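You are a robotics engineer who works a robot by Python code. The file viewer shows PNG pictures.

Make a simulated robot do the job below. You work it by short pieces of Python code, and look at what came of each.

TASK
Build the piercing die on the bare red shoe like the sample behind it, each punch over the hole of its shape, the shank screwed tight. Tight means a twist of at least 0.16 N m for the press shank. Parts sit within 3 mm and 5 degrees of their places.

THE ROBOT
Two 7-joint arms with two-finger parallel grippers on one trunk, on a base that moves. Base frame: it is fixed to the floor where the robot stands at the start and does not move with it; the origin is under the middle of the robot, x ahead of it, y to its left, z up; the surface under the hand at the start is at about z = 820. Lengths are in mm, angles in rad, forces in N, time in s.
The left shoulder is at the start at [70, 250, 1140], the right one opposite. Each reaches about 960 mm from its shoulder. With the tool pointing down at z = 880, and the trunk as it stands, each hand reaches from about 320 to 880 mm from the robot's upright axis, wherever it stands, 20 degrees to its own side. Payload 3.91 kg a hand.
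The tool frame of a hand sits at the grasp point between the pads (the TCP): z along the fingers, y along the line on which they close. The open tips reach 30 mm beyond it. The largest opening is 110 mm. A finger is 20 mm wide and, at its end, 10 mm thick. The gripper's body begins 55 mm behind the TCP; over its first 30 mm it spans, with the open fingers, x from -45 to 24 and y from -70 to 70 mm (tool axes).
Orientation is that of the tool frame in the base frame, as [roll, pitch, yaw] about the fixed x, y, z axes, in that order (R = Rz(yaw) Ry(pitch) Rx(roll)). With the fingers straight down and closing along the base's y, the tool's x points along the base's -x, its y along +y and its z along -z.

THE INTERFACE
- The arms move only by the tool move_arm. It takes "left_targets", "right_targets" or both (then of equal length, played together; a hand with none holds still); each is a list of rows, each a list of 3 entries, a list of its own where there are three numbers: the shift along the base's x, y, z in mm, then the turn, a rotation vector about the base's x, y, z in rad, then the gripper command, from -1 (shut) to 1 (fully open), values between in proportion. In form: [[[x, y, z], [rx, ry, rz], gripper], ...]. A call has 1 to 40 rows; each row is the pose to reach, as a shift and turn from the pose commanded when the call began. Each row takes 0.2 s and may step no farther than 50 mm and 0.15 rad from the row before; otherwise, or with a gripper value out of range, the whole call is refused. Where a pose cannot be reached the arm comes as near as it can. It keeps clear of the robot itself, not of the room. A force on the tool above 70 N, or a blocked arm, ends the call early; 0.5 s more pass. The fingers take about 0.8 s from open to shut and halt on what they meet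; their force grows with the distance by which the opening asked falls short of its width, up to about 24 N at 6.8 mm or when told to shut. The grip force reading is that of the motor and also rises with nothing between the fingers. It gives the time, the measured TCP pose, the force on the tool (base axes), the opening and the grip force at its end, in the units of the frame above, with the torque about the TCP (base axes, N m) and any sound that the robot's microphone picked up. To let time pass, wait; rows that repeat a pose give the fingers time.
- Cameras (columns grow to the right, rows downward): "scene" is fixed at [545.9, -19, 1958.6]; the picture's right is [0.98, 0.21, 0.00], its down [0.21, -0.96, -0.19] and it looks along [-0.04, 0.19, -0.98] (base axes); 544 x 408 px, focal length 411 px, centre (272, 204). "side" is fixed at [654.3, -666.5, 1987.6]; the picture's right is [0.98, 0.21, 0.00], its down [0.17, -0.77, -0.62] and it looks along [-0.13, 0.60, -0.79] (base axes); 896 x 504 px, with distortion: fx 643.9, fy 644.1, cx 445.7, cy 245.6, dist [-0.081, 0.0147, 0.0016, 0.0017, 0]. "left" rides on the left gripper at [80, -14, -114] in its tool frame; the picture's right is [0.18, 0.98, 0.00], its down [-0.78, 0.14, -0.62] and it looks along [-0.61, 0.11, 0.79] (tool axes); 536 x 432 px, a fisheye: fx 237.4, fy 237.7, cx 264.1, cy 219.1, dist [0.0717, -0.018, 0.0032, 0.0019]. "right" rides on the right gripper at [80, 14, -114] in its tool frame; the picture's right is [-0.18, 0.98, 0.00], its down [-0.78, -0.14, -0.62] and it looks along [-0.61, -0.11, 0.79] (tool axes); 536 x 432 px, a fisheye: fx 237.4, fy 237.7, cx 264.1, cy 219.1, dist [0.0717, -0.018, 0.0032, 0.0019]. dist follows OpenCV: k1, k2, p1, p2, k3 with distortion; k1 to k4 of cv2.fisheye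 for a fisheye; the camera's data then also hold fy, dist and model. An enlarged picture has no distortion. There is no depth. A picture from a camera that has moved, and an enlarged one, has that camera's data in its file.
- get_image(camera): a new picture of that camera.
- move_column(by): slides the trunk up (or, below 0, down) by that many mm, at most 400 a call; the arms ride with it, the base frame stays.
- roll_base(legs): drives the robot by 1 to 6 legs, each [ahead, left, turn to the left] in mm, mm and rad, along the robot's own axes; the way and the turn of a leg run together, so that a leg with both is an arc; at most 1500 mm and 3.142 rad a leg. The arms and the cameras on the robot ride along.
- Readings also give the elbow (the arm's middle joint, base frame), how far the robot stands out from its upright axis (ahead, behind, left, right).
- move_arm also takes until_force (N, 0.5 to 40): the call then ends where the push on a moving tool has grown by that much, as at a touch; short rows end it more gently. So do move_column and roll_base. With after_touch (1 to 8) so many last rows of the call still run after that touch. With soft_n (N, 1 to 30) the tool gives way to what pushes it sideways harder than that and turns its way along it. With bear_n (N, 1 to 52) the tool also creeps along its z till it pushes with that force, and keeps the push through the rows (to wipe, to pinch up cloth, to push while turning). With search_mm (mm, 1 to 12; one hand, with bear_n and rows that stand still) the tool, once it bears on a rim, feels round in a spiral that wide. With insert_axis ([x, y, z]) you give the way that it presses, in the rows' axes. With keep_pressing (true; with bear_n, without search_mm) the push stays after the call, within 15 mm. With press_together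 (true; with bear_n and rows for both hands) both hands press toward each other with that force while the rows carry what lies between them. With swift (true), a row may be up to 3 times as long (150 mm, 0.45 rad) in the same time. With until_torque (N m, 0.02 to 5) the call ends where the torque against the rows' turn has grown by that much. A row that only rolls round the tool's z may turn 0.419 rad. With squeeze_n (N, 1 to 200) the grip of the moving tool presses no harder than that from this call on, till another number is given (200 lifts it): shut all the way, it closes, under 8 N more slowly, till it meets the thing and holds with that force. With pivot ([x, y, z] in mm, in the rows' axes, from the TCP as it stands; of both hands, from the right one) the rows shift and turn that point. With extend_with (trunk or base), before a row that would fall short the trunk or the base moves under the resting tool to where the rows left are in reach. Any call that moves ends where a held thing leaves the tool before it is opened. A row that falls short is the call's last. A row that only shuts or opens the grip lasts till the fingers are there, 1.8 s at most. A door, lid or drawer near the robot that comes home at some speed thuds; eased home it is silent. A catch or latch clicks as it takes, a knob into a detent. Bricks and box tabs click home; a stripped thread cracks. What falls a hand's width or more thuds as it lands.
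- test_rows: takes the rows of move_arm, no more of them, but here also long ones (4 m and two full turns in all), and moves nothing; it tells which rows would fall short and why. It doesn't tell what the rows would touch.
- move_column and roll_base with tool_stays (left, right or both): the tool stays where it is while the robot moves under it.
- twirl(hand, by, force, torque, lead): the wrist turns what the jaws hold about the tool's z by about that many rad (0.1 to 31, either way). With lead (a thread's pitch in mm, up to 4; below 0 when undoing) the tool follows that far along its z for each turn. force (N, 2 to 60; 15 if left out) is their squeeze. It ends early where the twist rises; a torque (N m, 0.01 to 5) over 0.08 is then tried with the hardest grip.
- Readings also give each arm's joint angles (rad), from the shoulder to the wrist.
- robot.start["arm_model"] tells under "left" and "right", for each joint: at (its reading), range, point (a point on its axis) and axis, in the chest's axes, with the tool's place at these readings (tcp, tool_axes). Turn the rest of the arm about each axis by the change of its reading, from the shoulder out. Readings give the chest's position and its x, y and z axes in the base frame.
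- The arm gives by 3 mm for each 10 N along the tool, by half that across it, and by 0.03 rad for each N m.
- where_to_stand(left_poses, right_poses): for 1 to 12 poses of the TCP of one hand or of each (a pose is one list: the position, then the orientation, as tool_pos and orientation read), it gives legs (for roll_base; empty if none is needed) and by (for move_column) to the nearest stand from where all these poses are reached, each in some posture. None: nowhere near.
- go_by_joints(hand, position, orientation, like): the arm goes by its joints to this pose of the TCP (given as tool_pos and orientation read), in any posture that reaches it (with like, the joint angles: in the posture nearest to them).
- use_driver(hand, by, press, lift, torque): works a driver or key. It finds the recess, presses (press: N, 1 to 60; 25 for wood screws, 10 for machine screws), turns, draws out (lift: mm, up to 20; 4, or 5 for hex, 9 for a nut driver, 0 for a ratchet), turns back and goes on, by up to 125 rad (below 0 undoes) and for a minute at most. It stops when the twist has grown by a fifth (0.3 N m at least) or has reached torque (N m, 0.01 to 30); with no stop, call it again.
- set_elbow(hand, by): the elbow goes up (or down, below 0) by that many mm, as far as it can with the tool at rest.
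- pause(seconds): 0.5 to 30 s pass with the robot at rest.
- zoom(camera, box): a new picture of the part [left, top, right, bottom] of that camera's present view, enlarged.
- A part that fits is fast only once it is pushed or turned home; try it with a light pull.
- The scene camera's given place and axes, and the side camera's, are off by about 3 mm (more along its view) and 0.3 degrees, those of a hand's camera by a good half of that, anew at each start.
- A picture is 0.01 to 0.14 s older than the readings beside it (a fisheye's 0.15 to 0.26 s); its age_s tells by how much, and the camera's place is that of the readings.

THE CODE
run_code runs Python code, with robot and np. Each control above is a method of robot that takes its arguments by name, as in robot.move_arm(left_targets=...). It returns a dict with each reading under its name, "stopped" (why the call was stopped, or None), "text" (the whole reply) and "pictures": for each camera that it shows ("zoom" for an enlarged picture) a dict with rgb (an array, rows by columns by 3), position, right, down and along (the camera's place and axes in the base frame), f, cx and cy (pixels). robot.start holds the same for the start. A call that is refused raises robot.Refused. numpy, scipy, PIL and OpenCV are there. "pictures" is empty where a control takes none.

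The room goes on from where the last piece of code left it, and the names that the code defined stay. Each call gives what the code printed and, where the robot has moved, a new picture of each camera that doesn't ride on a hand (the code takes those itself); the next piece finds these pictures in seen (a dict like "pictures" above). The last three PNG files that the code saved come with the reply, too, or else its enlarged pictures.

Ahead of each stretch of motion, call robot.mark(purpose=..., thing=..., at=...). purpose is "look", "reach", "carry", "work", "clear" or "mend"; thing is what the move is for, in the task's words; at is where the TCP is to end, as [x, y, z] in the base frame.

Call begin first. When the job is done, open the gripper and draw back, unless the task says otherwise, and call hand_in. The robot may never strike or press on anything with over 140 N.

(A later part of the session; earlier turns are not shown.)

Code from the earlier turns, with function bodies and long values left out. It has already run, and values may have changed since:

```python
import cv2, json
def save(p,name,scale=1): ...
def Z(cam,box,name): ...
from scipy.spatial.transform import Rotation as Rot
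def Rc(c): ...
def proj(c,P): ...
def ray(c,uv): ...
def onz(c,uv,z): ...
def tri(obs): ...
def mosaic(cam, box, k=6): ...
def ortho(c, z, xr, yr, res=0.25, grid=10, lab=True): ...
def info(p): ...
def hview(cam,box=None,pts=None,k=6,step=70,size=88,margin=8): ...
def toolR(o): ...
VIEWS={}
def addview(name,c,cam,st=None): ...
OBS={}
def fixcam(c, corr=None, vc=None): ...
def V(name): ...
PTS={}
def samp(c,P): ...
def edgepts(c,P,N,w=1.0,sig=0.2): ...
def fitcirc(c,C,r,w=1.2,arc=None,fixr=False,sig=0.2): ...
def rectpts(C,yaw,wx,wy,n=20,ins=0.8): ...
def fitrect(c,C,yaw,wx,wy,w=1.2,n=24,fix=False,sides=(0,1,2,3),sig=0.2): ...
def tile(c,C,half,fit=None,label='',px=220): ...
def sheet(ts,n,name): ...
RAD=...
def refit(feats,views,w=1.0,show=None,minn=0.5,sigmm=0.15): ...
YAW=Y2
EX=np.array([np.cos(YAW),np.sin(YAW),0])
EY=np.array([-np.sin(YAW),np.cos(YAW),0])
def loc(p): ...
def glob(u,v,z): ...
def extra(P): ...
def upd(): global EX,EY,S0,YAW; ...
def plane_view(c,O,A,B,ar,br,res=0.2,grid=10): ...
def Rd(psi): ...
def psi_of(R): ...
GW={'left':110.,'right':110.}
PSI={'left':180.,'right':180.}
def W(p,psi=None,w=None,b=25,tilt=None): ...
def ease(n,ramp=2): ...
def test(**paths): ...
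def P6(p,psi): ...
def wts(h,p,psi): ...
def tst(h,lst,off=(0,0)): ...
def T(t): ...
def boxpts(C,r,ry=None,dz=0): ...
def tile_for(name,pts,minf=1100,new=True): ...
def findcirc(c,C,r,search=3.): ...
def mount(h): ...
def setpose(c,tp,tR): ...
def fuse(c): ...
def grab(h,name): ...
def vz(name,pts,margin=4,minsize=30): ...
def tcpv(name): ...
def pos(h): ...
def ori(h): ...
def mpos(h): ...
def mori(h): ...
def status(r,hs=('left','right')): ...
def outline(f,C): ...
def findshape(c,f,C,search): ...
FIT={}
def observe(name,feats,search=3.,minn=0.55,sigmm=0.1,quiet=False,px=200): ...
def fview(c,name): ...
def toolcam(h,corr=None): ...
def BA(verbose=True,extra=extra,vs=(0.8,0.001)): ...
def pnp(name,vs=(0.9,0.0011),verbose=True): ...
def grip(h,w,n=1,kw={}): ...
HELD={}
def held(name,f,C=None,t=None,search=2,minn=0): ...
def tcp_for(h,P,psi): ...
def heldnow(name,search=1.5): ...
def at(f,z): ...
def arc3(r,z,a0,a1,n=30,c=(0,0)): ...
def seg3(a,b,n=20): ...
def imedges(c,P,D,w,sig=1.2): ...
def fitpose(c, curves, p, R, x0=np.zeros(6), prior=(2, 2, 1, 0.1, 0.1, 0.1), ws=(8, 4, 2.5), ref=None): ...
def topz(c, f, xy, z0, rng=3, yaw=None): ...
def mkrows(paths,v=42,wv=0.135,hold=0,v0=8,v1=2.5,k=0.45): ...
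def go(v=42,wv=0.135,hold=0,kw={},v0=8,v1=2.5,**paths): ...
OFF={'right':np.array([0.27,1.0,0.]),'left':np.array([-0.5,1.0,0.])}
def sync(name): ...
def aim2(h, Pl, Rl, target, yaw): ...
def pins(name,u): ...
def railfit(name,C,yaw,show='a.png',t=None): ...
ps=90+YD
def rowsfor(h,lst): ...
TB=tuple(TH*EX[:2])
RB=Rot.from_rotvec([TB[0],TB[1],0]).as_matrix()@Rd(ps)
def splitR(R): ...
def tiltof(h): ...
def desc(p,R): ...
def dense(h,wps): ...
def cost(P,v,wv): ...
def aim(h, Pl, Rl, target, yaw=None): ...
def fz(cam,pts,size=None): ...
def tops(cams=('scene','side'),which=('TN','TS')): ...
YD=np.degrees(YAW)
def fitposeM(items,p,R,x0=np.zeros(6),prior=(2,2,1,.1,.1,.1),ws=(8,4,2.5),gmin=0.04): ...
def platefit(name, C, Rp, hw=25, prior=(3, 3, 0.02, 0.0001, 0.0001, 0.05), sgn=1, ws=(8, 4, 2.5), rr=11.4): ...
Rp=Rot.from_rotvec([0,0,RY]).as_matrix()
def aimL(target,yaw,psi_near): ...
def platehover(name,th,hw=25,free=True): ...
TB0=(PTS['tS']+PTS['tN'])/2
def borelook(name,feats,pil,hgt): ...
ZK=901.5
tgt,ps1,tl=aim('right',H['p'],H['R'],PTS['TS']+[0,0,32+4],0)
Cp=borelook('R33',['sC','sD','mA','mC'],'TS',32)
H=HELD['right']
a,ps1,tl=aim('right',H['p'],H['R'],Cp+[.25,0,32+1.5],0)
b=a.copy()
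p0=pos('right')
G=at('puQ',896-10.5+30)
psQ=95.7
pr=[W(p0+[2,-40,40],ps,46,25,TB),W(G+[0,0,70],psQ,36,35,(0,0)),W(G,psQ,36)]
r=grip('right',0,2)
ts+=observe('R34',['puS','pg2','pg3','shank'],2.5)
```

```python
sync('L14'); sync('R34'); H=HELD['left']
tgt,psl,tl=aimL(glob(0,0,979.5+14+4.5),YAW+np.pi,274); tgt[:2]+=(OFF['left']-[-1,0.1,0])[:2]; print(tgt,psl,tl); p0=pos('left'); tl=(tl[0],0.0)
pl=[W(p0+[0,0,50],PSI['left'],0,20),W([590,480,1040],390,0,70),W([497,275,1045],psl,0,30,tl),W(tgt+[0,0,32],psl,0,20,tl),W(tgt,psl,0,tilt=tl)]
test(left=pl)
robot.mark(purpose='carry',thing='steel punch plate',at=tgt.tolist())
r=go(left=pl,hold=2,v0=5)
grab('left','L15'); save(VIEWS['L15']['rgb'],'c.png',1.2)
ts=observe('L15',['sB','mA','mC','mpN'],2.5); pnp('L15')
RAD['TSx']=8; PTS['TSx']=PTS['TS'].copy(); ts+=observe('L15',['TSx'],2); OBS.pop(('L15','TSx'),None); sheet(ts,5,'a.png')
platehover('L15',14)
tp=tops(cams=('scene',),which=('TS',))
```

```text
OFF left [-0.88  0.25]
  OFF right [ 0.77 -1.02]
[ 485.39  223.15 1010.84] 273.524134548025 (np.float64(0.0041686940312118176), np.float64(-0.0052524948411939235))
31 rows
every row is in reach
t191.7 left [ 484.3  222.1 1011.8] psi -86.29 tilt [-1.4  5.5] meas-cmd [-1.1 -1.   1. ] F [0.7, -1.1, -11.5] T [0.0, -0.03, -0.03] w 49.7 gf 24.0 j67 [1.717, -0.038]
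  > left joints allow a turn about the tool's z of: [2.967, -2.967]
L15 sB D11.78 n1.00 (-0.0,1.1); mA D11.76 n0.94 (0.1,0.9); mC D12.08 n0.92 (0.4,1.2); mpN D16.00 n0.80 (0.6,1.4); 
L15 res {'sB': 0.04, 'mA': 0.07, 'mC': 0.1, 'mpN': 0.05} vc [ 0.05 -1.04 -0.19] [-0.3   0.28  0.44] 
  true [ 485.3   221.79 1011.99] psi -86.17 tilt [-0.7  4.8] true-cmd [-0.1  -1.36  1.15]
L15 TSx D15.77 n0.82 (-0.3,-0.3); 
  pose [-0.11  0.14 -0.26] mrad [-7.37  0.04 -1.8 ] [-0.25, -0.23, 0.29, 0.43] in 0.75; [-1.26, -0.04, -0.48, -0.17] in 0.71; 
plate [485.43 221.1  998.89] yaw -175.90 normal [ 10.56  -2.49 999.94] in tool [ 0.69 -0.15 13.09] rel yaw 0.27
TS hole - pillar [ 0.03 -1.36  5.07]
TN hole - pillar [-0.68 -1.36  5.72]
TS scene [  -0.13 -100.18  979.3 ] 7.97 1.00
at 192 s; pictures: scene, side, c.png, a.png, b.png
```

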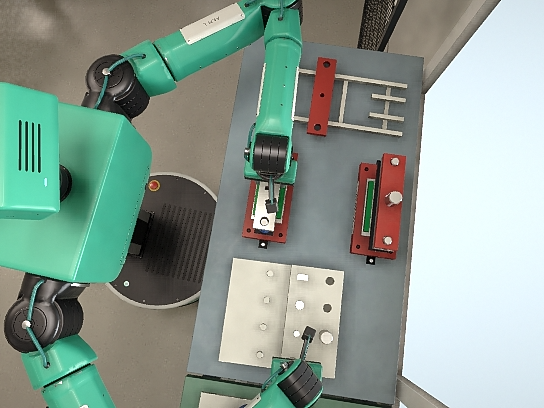

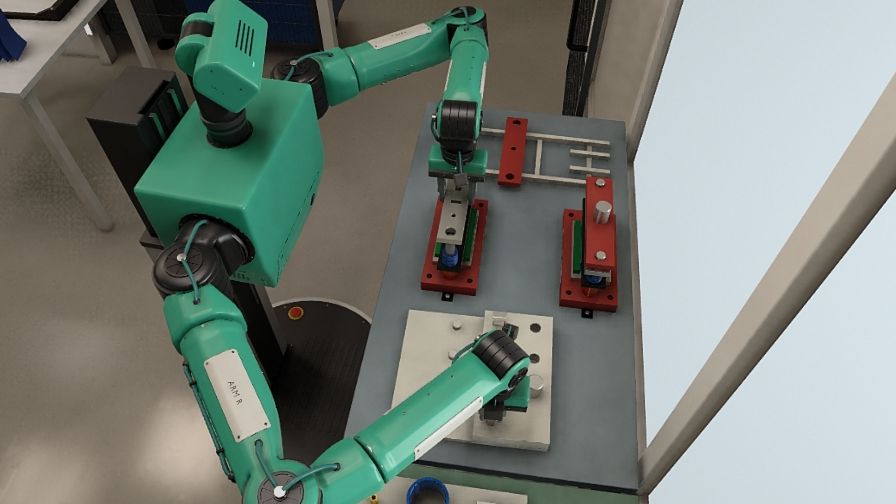

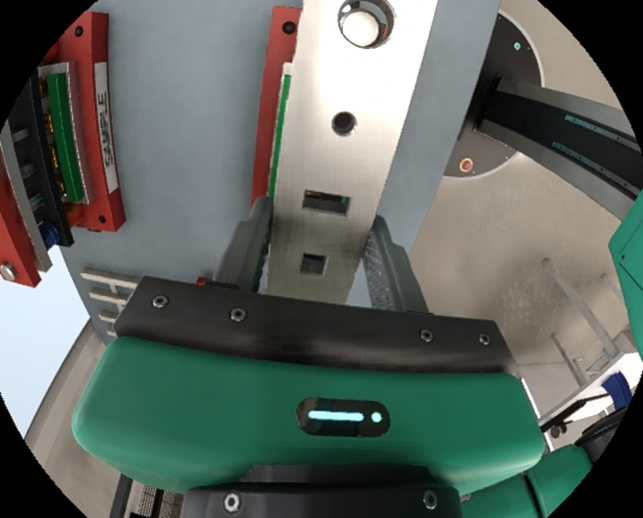

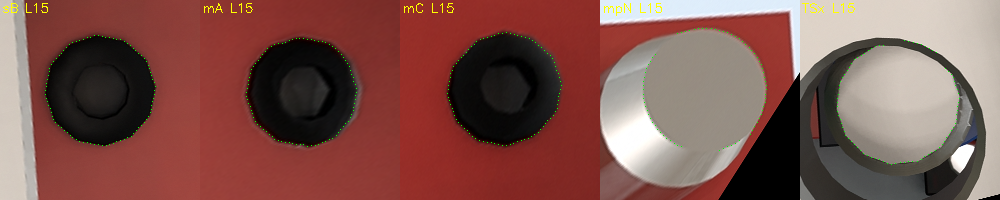

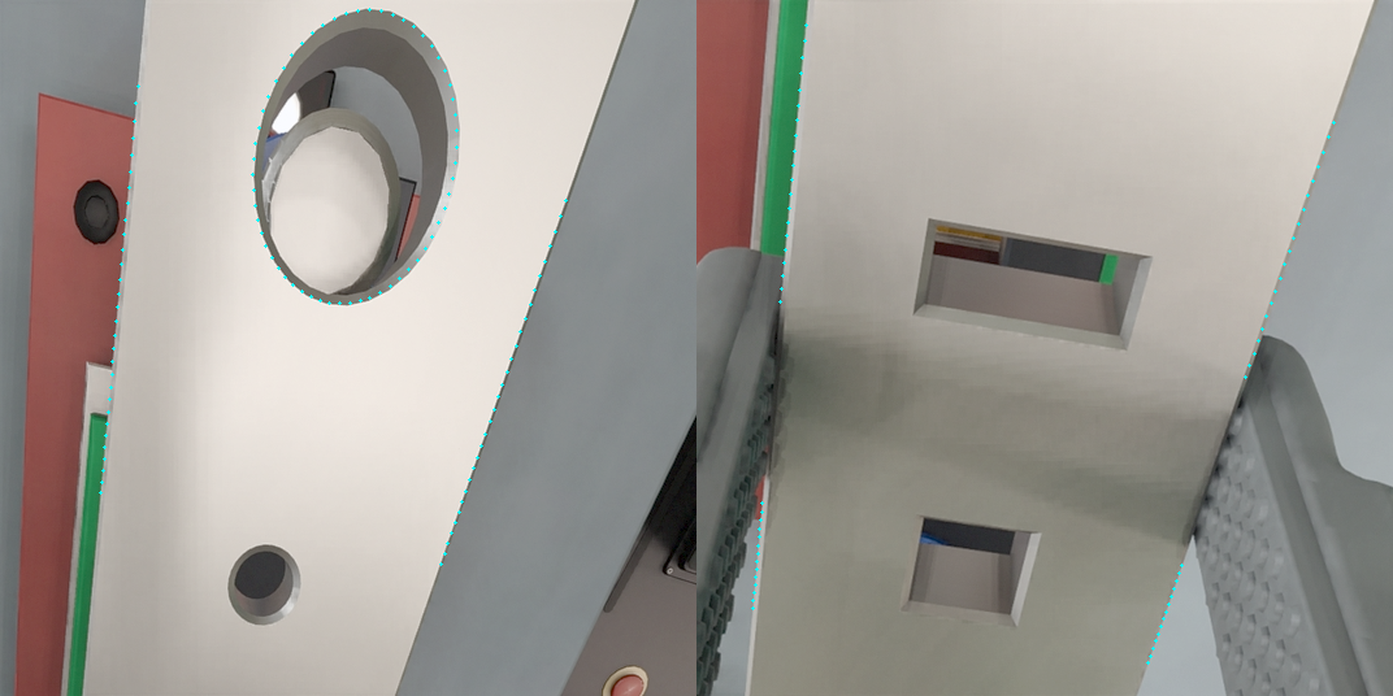

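```python
sync('L15'); H=HELD['left']; p0=pos('left'); PTS['TS']=glob(-0.1,-100.1,979.5)
a=p0+1.1*EY+0.1*EX-[0,0,3]; psl=PSI['left']=274+((psi_of(ori('left'))-274+180)%360-180); psl-=0.24; b=a.copy(); b[2]=933.5+14+13-3.2
robot.mark(purpose='carry',thing='steel punch plate',at=b.tolist())
r=go(left=[W(a,psl,0,1,(0.001,0)),W(b,psl,0,tilt=(0.001,0))],v=5,v0=1.5,wv=.02,hold=1,kw=dict(until_force=18))
zz=Z('side',[410,190,510,290],'a.png')
```

```text
OFF left [-0.98 -1.11]
t194.7 left [485.7 223.4 960.9] psi -86.57 tilt [ 0.3 -5.6] meas-cmd [0.4 0.5 3.6] F [1.5, 1.6, 1.2] T [-0.03, 0.0, 0.05] w 49.7 gf 24.0 j67 [1.663, -0.052]
  > left joints allow a turn about the tool's z of: [2.793, -2.967]
at 195 s; pictures: scene, side, a.png
```

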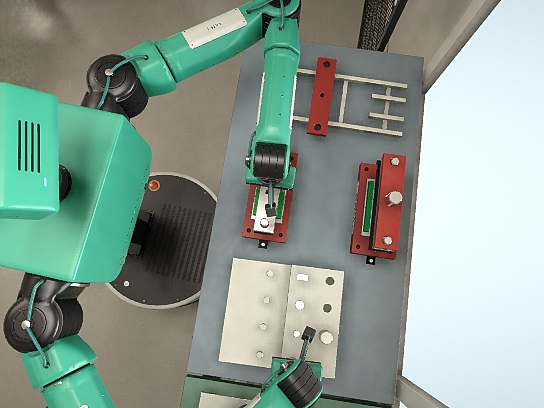

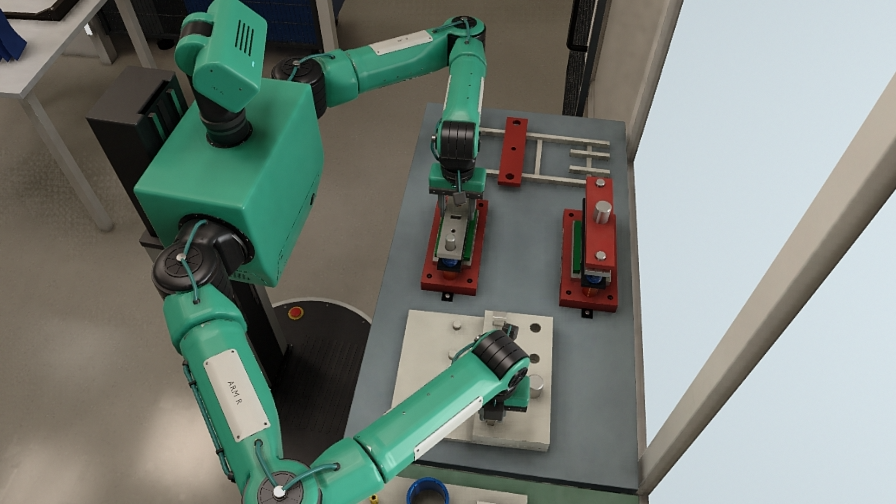

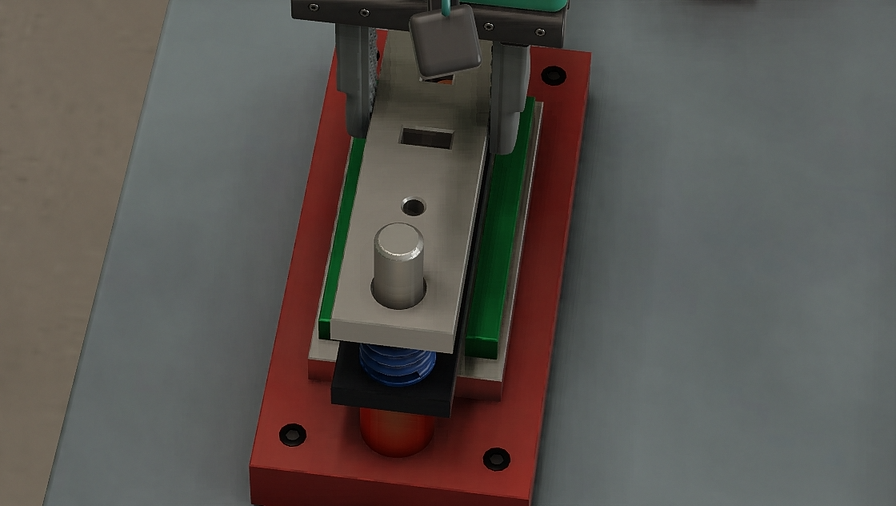

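```python
p0=pos('left')
robot.mark(purpose='clear',thing='steel punch plate',at=(p0+[0,0,75]).tolist())
r=grip('left',64)
RM0=(PTS['rS']+PTS['rN'])/2; RM0[2]=849.6; GL=RM0.copy(); GL[2]=862.6; GL[:2]+=(OFF['left']-[-1.0,.3,0])[:2]
pl=[W(p0+[0,0,80],PSI['left'],64,25,(0,0)),W([540,430,1035],273.3,74,70),W(GL+[0,0,75],273.3,74,25),W(GL,273.3,74)]
ZT=947.8; H=HELD['right']; ps=90+YD
tgt=tcp_for('right',glob(0,19,ZT+64+5),ps); tgt[:2]+=(OFF['right']-[0.3,0.3,0])[:2]; p0=pos('right')
pr=[W(p0+[0,0,75],psQ,0,30,(0,0)),W([560,20,1080],ps,0,70),W(tgt+[0,0,45],ps,0,25),W(tgt,ps,0)]
test(left=pl,right=pr)
rows,_=mkrows(dict(left=pl,right=pr),hold=2,v0=5)
Lp=np.array([x[0] for x in rows['left_targets']])+pos('left'); Rp_=np.array([x[0] for x in rows['right_targets']])+pos('right')
d=np.linalg.norm((Lp+[19,-79,114])-(Rp_+[9,81,114]),axis=1); print('cameras apart',d.min(),d.argmin(),len(d))
if d.min()>140:
    robot.mark(purpose='carry',thing='square punch (right hand), while the left reaches for the red top plate',at=tgt.tolist())
    r=go(left=pl,right=pr,hold=2,v0=5)
    grab('right','R35'); save(VIEWS['R35']['rgb'],'c.png',1.5)
    ts=observe('R35',['sC','sD','TN','mC'],2.5); pnp('R35'); ts.append(cv2.resize(heldnow('R35'),(200,200))); sheet(ts,7,'a.png')
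    t=vz('R35',boxpts(glob(0,19,ZT),16,16,40)); save(t,'b.png',1.5)
```

```text
t196.2 left [485.8 223.8 960.2] psi -86.57 tilt [ 0.2 -3.6] meas-cmd [0.5 0.9 2.9] F [0.2, 0.2, 0.2] T [0.0, 0.02, 0.0] w 64.0 gf 0.0 j67 [1.665, -0.054]
  > left joints allow a turn about the tool's z of: [2.793, -2.967]
20 rows
every row is in reach
cameras apart 242.0436266151116 19 22
t201.2 left [569.  542.3 859.7] psi -87.20 tilt [-5.  -0.8] meas-cmd [ 0.1  0.7 -2.9] F [0.5, -0.2, 0.0] T [0.01, 0.0, -0.03] w 72.7 gf 0.0 j67 [1.428, -1.016]
t201.2 right [ 484.4  240.9 1034.7] psi 93.74 tilt [ 1.3 -4.5] meas-cmd [-0.8  0.8 -0.4] F [-0.2, 0.7, -1.2] T [-0.01, 0.0, -0.02] w 19.2 gf 24.2 j67 [1.583, 0.079]
  > left joints allow a turn about the tool's z of: [1.92, -4.014]
  > right joints allow a turn about the tool's z of: [3.316, -2.967]
R35 sC D11.63 n0.67 (-0.6,-0.3); sD D11.71 n1.00 (-0.4,-0.4); TN D15.86 n0.98 (0.2,-0.1); mC D11.93 n0.97 (-0.4,-0.6); 
R35 res {'sC': 0.13, 'sD': 0.09, 'TN': 0.47, 'mC': 0.1} vc [ 0.13  0.22 -0.36] [ 0.57 -1.66  0.94] 
  true [ 484.67  241.43 1034.21] psi 93.75 tilt [ 2. -6.] true-cmd [-0.53  1.38 -0.9 ]
held puQ [ 484.67  241.49 1015.89] moved [ 0.5  -0.06  0.  ] {'wx': 18.777, 'wy': 18.366, 'n': 0.656} yaw 3.47 in tool [ 0.03 -0.11 18.32]
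  slip in tool [-0.09  0.49  0.  ]
at 201 s; pictures: scene, side, c.png, a.png, b.png
```

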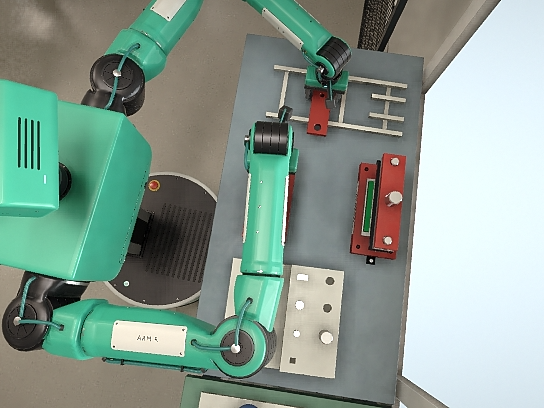

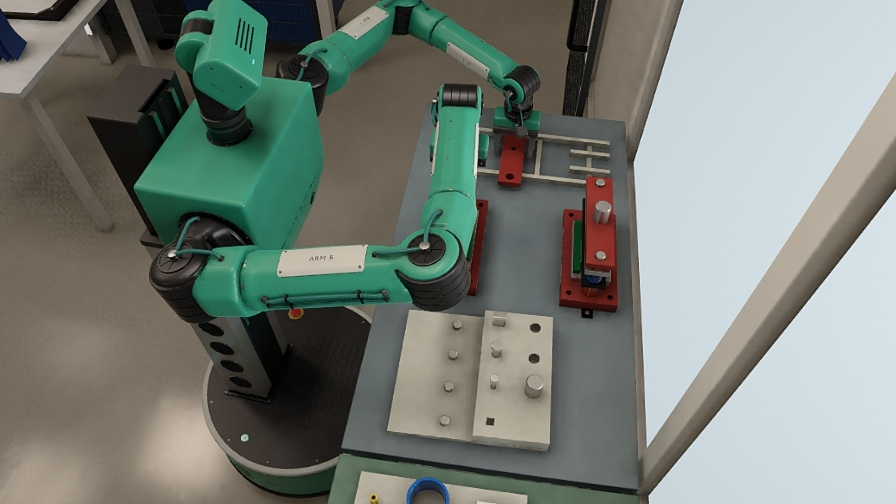

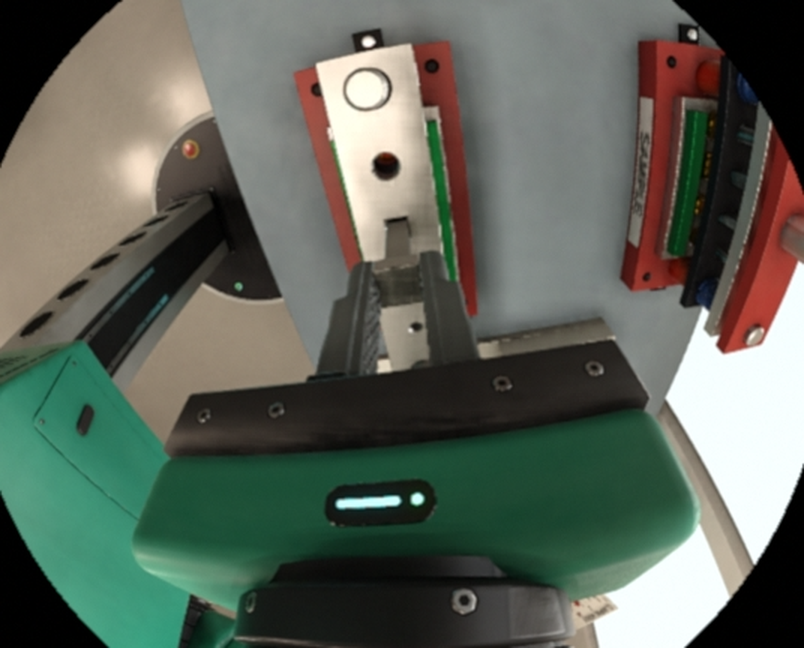

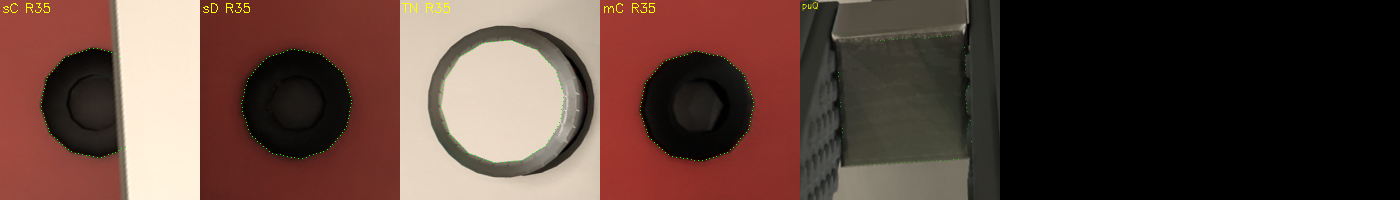

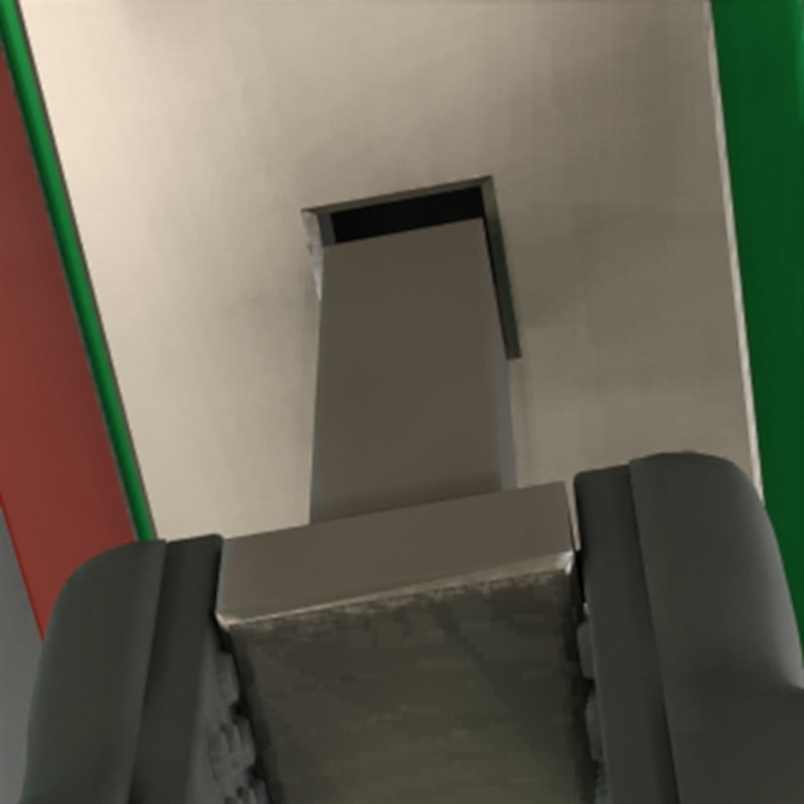

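```python
OBS.pop(('R35','TN')); pnp('R35')
c=T(t); p,R=tcpv('R35')
RAD['gB']=8.35; PTS['gB']=glob(0,57,ZT); ts=observe('R35',['gB','TN'],2); OBS.pop(('R35','gB'),None); OBS.pop(('R35','TN'),None); print(loc(FIT['R35','gB']['C']),loc(FIT['R35','TN']['C']))
Rz=Rot.from_rotvec([0,0,YAW]).as_matrix()
x,im1=fitposeM([(c,[seg3([-6,7.3,0],[6,7.3,0]),seg3([7.3,6,0],[7.3,-6,0]),seg3([-7.3,6.5,0],[-7.3,1.5,0],10)])],glob(0,19,ZT),Rz,prior=(3,3,.01,1e-4,1e-4,.02),ws=(6,3,2.5))
hole=glob(0,19,ZT)+Rz@x[:3]; print('hole',loc(hole))
tip=p+R@(HELD['right']['p']+[0,0,64]); print('tip from head',loc(tip))
x,im2=fitposeM([(c,[seg3([-5,6,.3],[5,6,.3]),seg3([6,6,1],[6,6,7],12),seg3([-6,6,1],[-6,6,14],12)])],tip,Rz,prior=(3,3,.01,1e-4,1e-4,.02),ws=(7,3,2.5))
print('tip seen',loc(tip+Rz@x[:3])); save(np.hstack([im1,im2]),'b.png',1.4)
for uv in[(302,209),(492,176)]: print(loc(onz(c,np.array(uv)/1.5,ZT)))
for uv in[(325,247),(484,218)]: print(loc(onz(c,np.array(uv)/1.5,tip[2])))
```

```text
R35 res {'sC': 0.07, 'sD': 0.05, 'mC': 0.09} vc [ 0.49  0.34 -0.18] [ 0.08 -0.31  0.92] 
  true [ 485.03  241.55 1034.4 ] psi 93.75 tilt [ 1.5 -4.7] true-cmd [-0.18  1.5  -0.72]
R35 gB D16.68 n1.00 (0.9,0.3); TN D15.84 n0.99 (0.7,0.2); 
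[  0.88  57.29 947.8 ] [  0.79 100.16 979.5 ]
  pose [-0.53 -0.27  0.  ] mrad [ 0.   -0.   -0.58] [-0.01, -0.04, 0.91] in 0.88; 
hole [ -0.53  18.73 947.8 ]
tip from head [  1.19  19.15 952.08]
  pose [-0.24  0.18  0.  ] mrad [-0.   -0.   -1.72] [-0.0, -1.0, 0.51] in 0.82; 
tip seen [  0.95  19.33 952.08]
[ -6.54  26.69 947.8 ]
[  8.08  26.53 947.8 ]
[ -5.01  25.06 952.08]
[  7.09  25.05 952.08]
at 201 s; pictures: b.png
```

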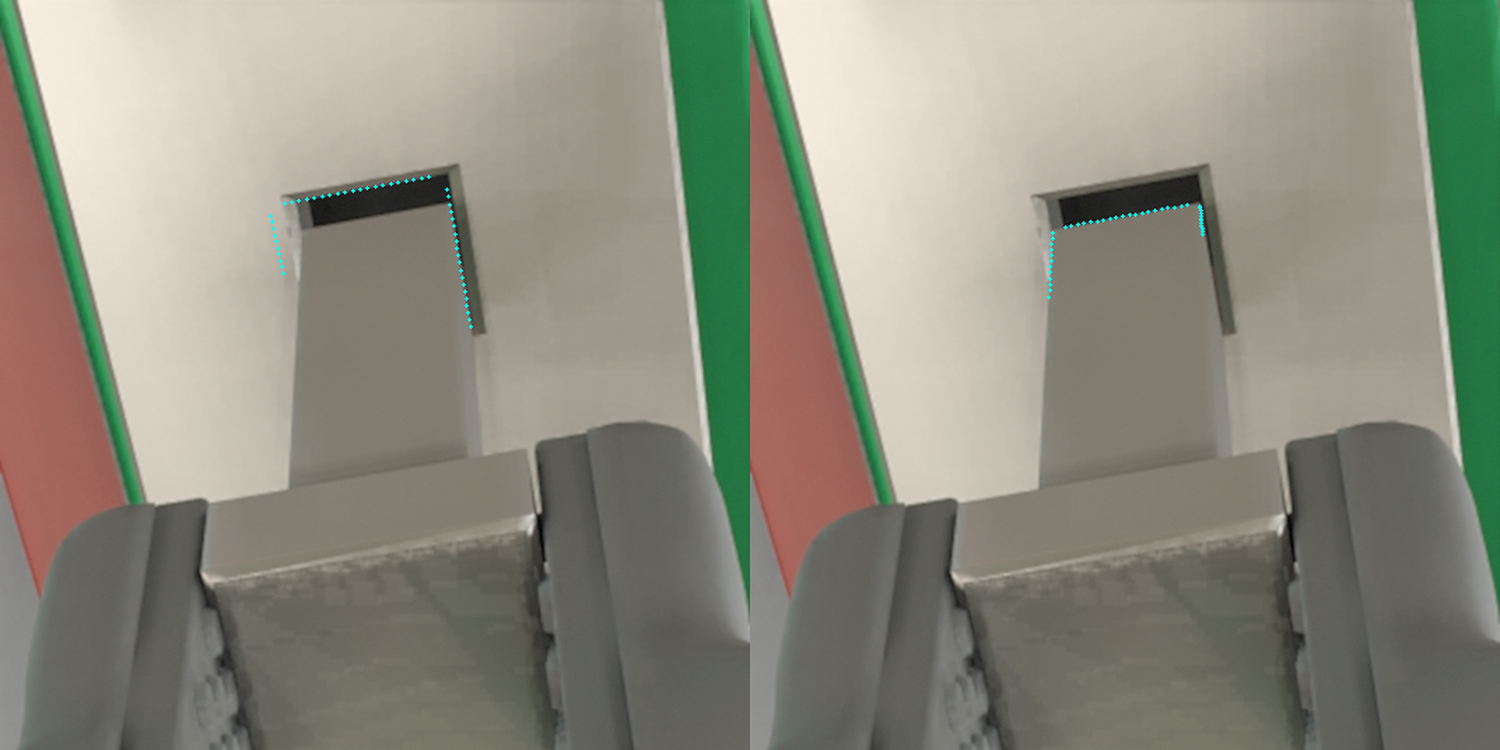

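```python
sync('R35'); p0=pos('right'); tl=tiltof('right'); a=p0-0.25*EX+0.25*EY-[0,0,2]; b=a-0.2*EX; b[2]=ZT+30.8
robot.mark(purpose='carry',thing='square punch',at=b.tolist())
r=go(right=[W(a,93.85,0,.5,tl),W(b,93.85,0,tilt=(0.003,0))],v=4.5,v0=2,hold=1,kw=dict(until_force=5))
```

```text
OFF right [0.59 0.47]
t204.4 right [484.  241.2 980.6] psi 94.08 tilt [-2.  -0.7] meas-cmd [-0.6 -0.6  2. ] F [0.7, -0.6, -0.9] T [-0.02, -0.01, -0.03] w 19.2 gf 24.5 j67 [1.522, 0.084]
  > right joints allow a turn about the tool's z of: [2.967, -2.967]
at 204 s; pictures: scene, side
```

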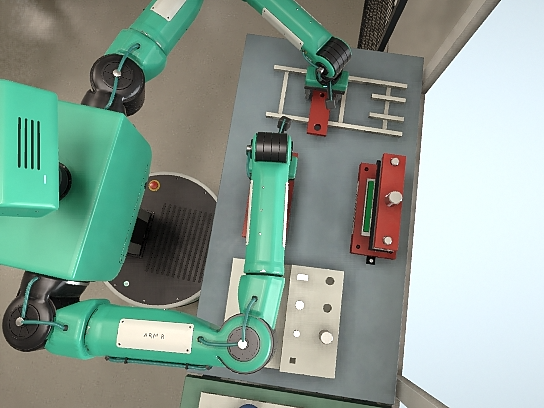

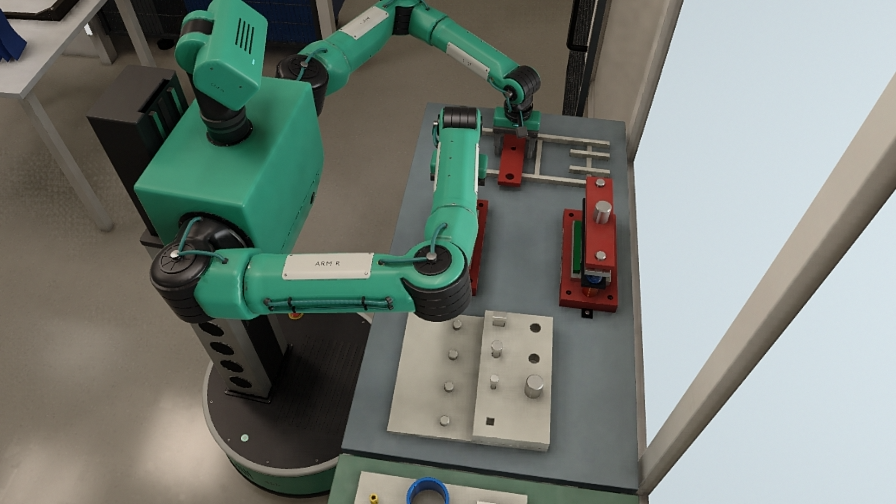

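```python
def fetch_punch(f,psi,w,prev,label,name,feats,wrel):
    p0=pos('right')
    robot.mark(purpose='clear',thing=prev,at=(p0+[0,0,55]).tolist())
    r=grip('right',wrel)
    G=at(f,896-9.8+30); G[:2]+=(OFF['right']-[0.6,-0.4,0])[:2]
    pr=[W(p0+[0,0,58],PSI['right'],wrel,22,(0,0)),W([560,60,1030],psi,w,60),W(G+[0,0,55],psi,w,28),W(G,psi,w)]
    robot.mark(purpose='reach',thing=label,at=G.tolist())
    r=go(right=pr,v1=4); r=grip('right',0,2)
    grab('right',name); save(VIEWS[name]['rgb'],'c.png',1.2)
    ts=observe(name,feats,2.5); pnp(name); t=vz(name,boxpts(at(f,896),18,18,-36)); save(t,'b.png',1.2); ts.append(cv2.resize(held(name,f,at(f,896),t=t),(200,200))); sheet(ts,7,'a.png')
RAD['puB']=10.4; RAD['puS']=7.35
fetch_punch('puB',ps,38,'square punch','big round punch','R36',['puR','pg1','pg2','shank'],32)
```

```text
t205.0 right [484.3 241.2 980.8] psi 94.08 tilt [-2.  -0.7] meas-cmd [-0.3 -0.6  2.2] F [0.5, -0.5, 0.1] T [-0.03, -0.02, 0.0] w 32.4 gf 0.2 j67 [1.522, 0.082]
  > right joints allow a turn about the tool's z of: [2.967, -2.967]
t208.3 right [619.3 -52.6 917.1] psi 93.96 tilt [-4.1  1.3] meas-cmd [-2.3 -0.4  0.9] F [0.3, 0.2, -0.4] T [-0.02, 0.01, -0.02] w 37.2 gf 0.1 j67 [1.492, -0.438]
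  > right joints allow a turn about the tool's z of: [3.316, -2.443]
t209.3 right [621.5 -52.4 917.3] psi 94.08 tilt [-5.1  1.2] meas-cmd [-0.1 -0.2  1.1] F [-1.1, -0.7, -0.8] T [-0.01, 0.02, 0.0] w 21.3 gf 24.5 j67 [1.494, -0.438]
  > right joints allow a turn about the tool's z of: [3.316, -2.443]
R36 puR 26.98x13.74 y5.30 n1.00 (0.5,-1.1); pg1 D14.91 n1.00 (0.5,-0.8); pg2 D14.91 n0.77 (0.6,-0.6); shank none; 
R36 res {'puR': 0.12, 'pg1': 0.06, 'pg2': 0.04} vc [-0.36  1.04  0.44] [-0.17  0.02  0.26] 
  true [620.76 -51.08 917.57] psi 94.08 tilt [-5.8  1.6] true-cmd [-0.82  1.14  1.37]
held puB [620.61 -53.5  896.  ] moved [-0.98 -0.41  0.  ] {'r': 10.336, 'n': 0.822} yaw 0.00 in tool [-2.28 -0.28 21.58]
at 209 s; pictures: scene, side, c.png, b.png, a.png
```

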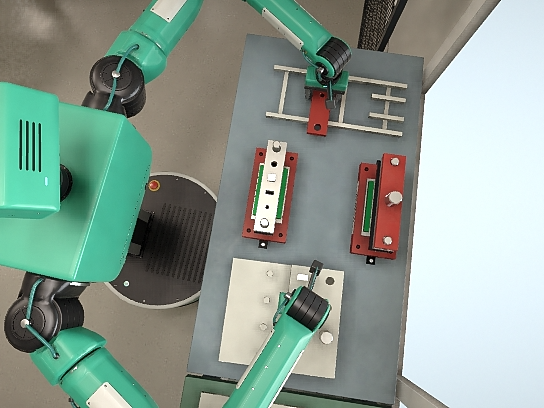

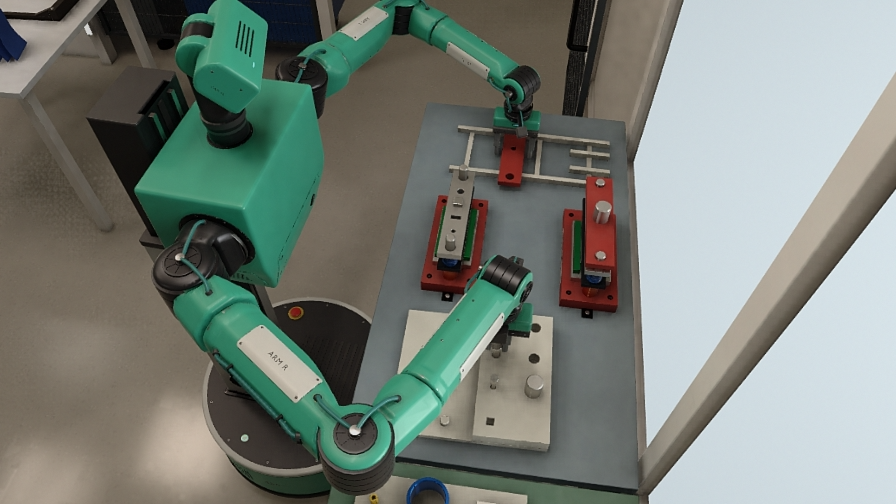

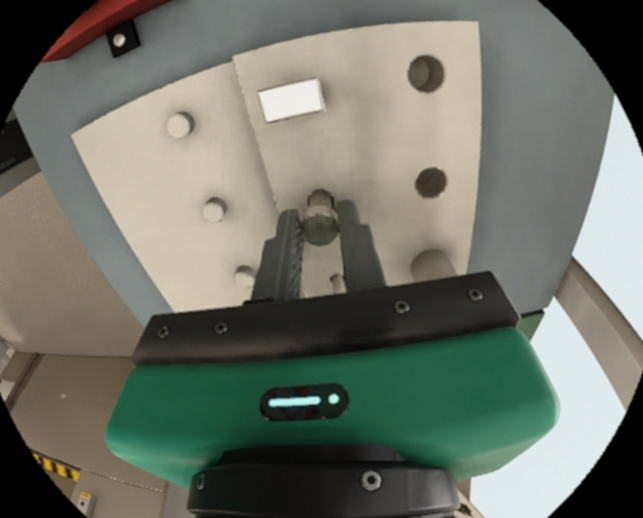

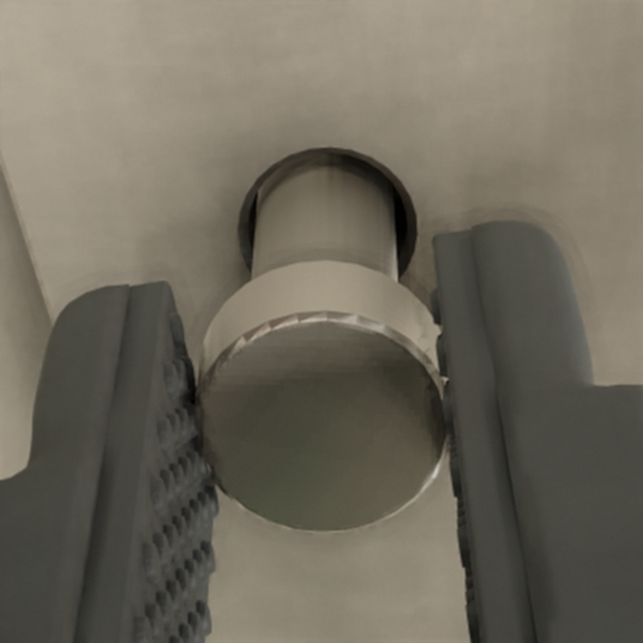

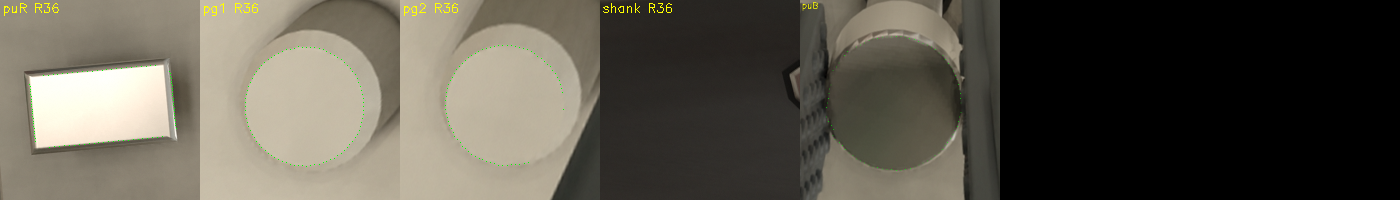

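```python
def carry_punch(label,v_,u_,prevview,name,feats,psi=None,gap=4.5):
    sync(prevview); psi=psi or ps
    tgt=tcp_for('right',glob(u_,v_,ZT+64+gap),psi); tgt[:2]+=(OFF['right']-[0.5,0.4,0])[:2]; p0=pos('right')
    mid=(p0+tgt)/2; mid[2]=1075; mid[0]+=15
    pr=[W(p0+[0,0,80],PSI['right'],0,35,(0,0)),W(mid,psi,0,70),W(tgt+[0,0,45],psi,0,25),W(tgt,psi,0)]
    robot.mark(purpose='carry',thing=label,at=tgt.tolist())
    r=go(right=pr,hold=2,v0=5)
    grab('right',name); save(VIEWS[name]['rgb'],'c.png',1.2)
    ts=observe(name,feats,2.5); pnp(name); ts.append(cv2.resize(heldnow(name),(200,200))); sheet(ts,7,'a.png')
    t=vz(name,boxpts(glob(u_,v_,ZT),16,14,22)); save(t,'b.png',1.5); return t
t=carry_punch('big round punch',57.2,0.8,'R36','R37',['sC','sD','mC','rS'])
def roundtip(name,t,rh,rt,v_,u_):
    c=T(t); p,R=tcpv(name); tip=p+R@(HELD['right']['p']+[0,0,64]); print('tip from head',loc(tip))
    fh=fitcirc(c,glob(u_,v_,ZT),rh,.5,arc=(0,190),fixr=True); ft=fitcirc(c,tip+[0,0,.3],rt,.9,arc=(35,150),fixr=True)
    print('hole',loc(fh['C']),fh['n'],'tip seen',loc(ft['C']),ft['n']); sheet([tile(c,fh['C'],12,fh,'hole',400),tile(c,ft['C'],12,ft,'tip',400)],2,'d.png'); return fh['C'],ft['C'],tip
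hole,tips,tiph=roundtip('R37',t,8.33,7,57.2,0.8)
```

```text
OFF right [-0.23  1.61]
t213.4 right [ 482.3  281.  1037.6] psi 94.25 tilt [4.8 3. ] meas-cmd [ 0.6 -2.1 -0.3] F [-0.3, 0.2, -1.6] T [-0.02, -0.01, 0.02] w 21.3 gf 24.1 j67 [1.567, 0.052]
  > right joints allow a turn about the tool's z of: [3.142, -2.967]
R37 sC D11.68 n0.76 (0.1,-0.7); sD D11.71 n1.00 (0.1,-0.6); mC D11.97 n0.97 (0.5,-0.2); rS none; 
R37 res {'sC': 0.06, 'sD': 0.04, 'mC': 0.1} vc [-0.15  0.55 -0.41] [ 0.11  0.17 -1.03] 
  true [ 482.22  281.73 1037.18] psi 94.10 tilt [3.4 3.5] true-cmd [ 0.51 -1.4  -0.71]
held puB [ 481.92  279.39 1015.59] moved [-0.11 -0.11  0.  ] {'r': 10.379, 'n': 0.778} yaw 0.00 in tool [-2.39 -0.4  21.58]
  slip in tool [-0.11 -0.12  0.  ]
tip from head [  0.18  57.22 951.59]
hole [  0.75  57.34 947.8 ] 0.9428571428571428 tip seen [  1.27  57.83 951.89] 1.0
at 213 s; pictures: scene, side, a.png, b.png, d.png
```

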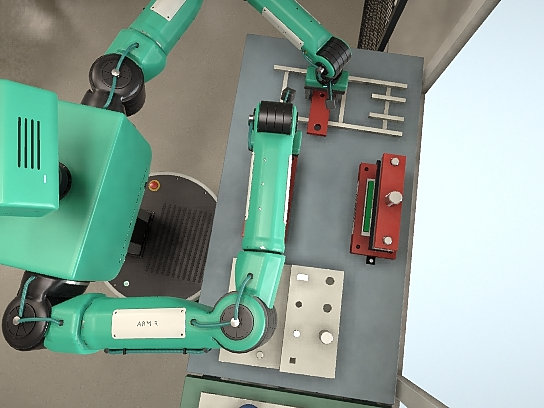

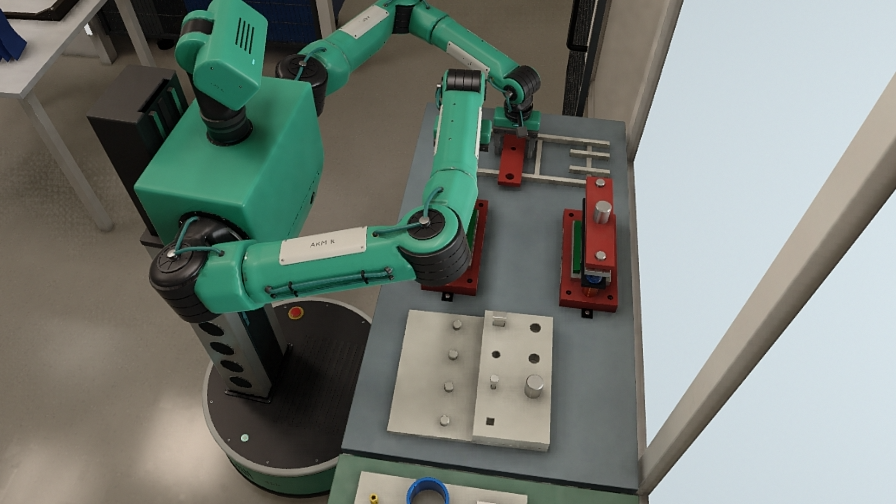

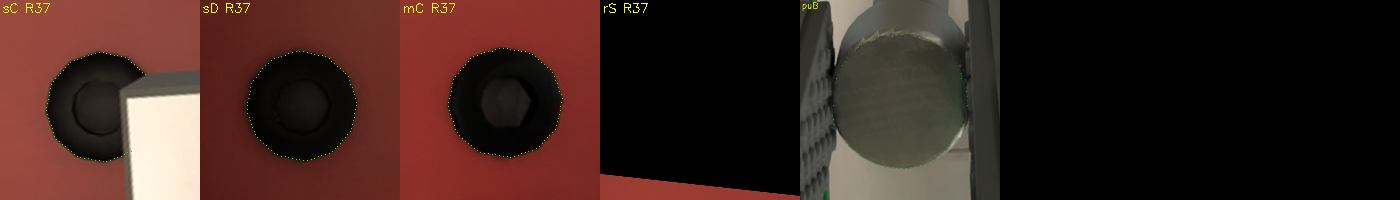

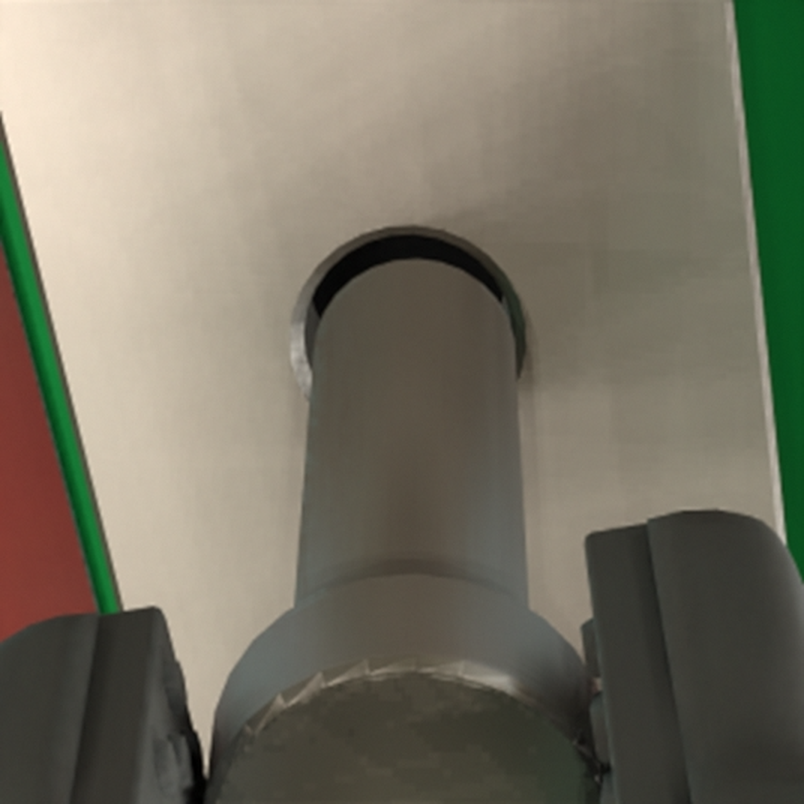

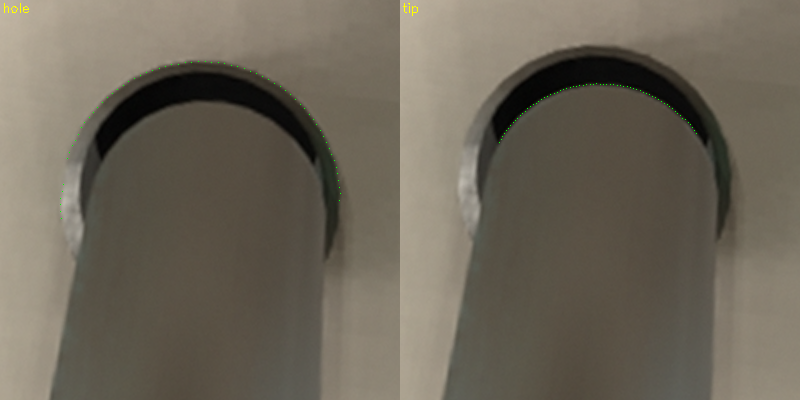

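```python
def set_punch(label,name,hole,tips,k=0.7,drift=(0,0),yaw=None,force=5):
    p,R=tcpv(name); sync(name); hp=HELD['right']['p'].copy(); hp[1]=-0.15
    Pt=R.T@(tips-p); ax=Pt-hp; ax/=np.linalg.norm(ax); rv=np.cross([0,0,1.],ax)*k; print('lean in tool mrad',rv/k*1000)
    Rl=Rot.from_rotvec(rv).as_matrix()@Rd(0).T
    a,ps1,tl=aim('right',Pt,Rl,hole+[drift[0],drift[1],2.2],None if yaw is None else np.radians(yaw))
    b=a-0.15*EX; b[2]=ZT+max(30.8,hp[2]+10+0.3); print(a-p,ps1,tl)
    robot.mark(purpose='carry',thing=label,at=b.tolist())
    return go(right=[W(a,ps1,0,.5,tl),W(b,ps1,0,tilt=tl)],v=4.5,v0=1.2,wv=.03,hold=1,kw=dict(until_force=force))
r=set_punch('big round punch','R37',hole,tips)
```

```text
OFF right [0.28 0.21]
lean in tool mrad [-13.2    9.44   0.  ]
[-0.04  0.38 -1.91] 94.10056920421036 (np.float64(-0.007252486007137944), np.float64(0.008743948923038494))
t216.8 right [482.3 281.5 985.8] psi 94.02 tilt [-7.2  3.1] meas-cmd [ 0.3 -0.6  0. ] F [-0.2, -0.5, -0.7] T [0.01, -0.01, -0.02] w 21.3 gf 23.8 j67 [1.51, 0.065]
STOPPED: stopped in row 15 (right hand): the force on the tool changed by as much as was asked; the commanded pose now lies on the row's line, as far along as the tool got
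  > right joints allow a turn about the tool's z of: [2.967, -2.967]
  > stopped in row 15 (right hand): the force on the tool changed by as much as was asked; the commanded pose now lies on the row's line, as far along as the tool got
at 217 s; pictures: scene, side
```

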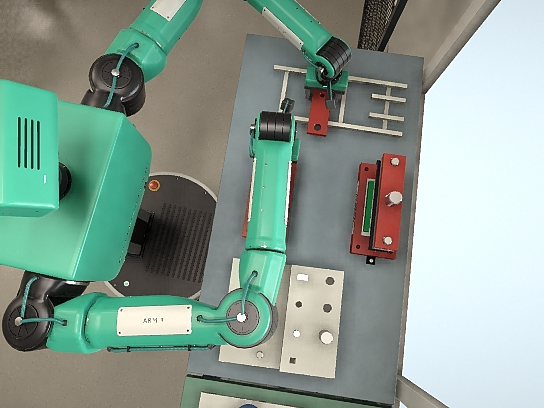

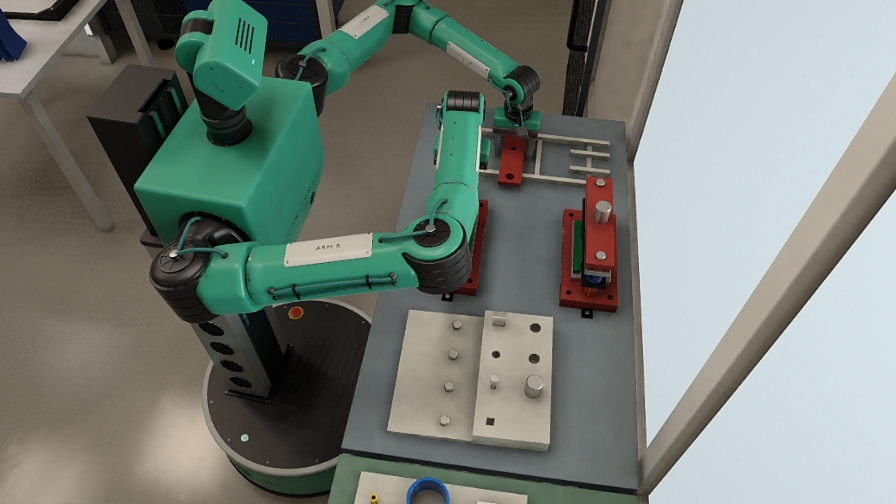

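```python
grab('right','R38'); save(VIEWS['R38']['rgb'],'c.png',1.2)
ts=observe('R38',['sC','sD','mC'],2.5); pnp('R38'); ts.append(cv2.resize(heldnow('R38'),(200,200))); sheet(ts,7,'a.png')
t=vz('R38',boxpts(glob(.8,57,ZT),18,18,18)); save(t,'b.png',1.5)
p,R=tcpv('R38'); print('head',loc(p+R@HELD['right']['p']))
```

```text
R38 sC D11.81 n0.63 (-0.1,-0.6); sD D11.75 n1.00 (-0.1,-0.6); mC D12.01 n0.90 (0.0,-0.7); 
R38 res {'sC': 0.02, 'sD': 0.03, 'mC': 0.04} vc [ 0.15  0.55 -0.1 ] [0.09 0.16 0.25] 
  true [482.11 282.17 985.08] psi 94.07 tilt [-7.6  3.4] true-cmd [ 0.08  0.07 -0.72]
held puB [481.75 279.59 963.51] moved [-0.06 -0.    0.  ] {'r': 10.476, 'n': 0.667} yaw 0.00 in tool [-2.39 -0.46 21.58]
  slip in tool [ 0.   -0.06  0.  ]
head [  0.22  57.21 963.51]
at 217 s; pictures: c.png, a.png, b.png
```

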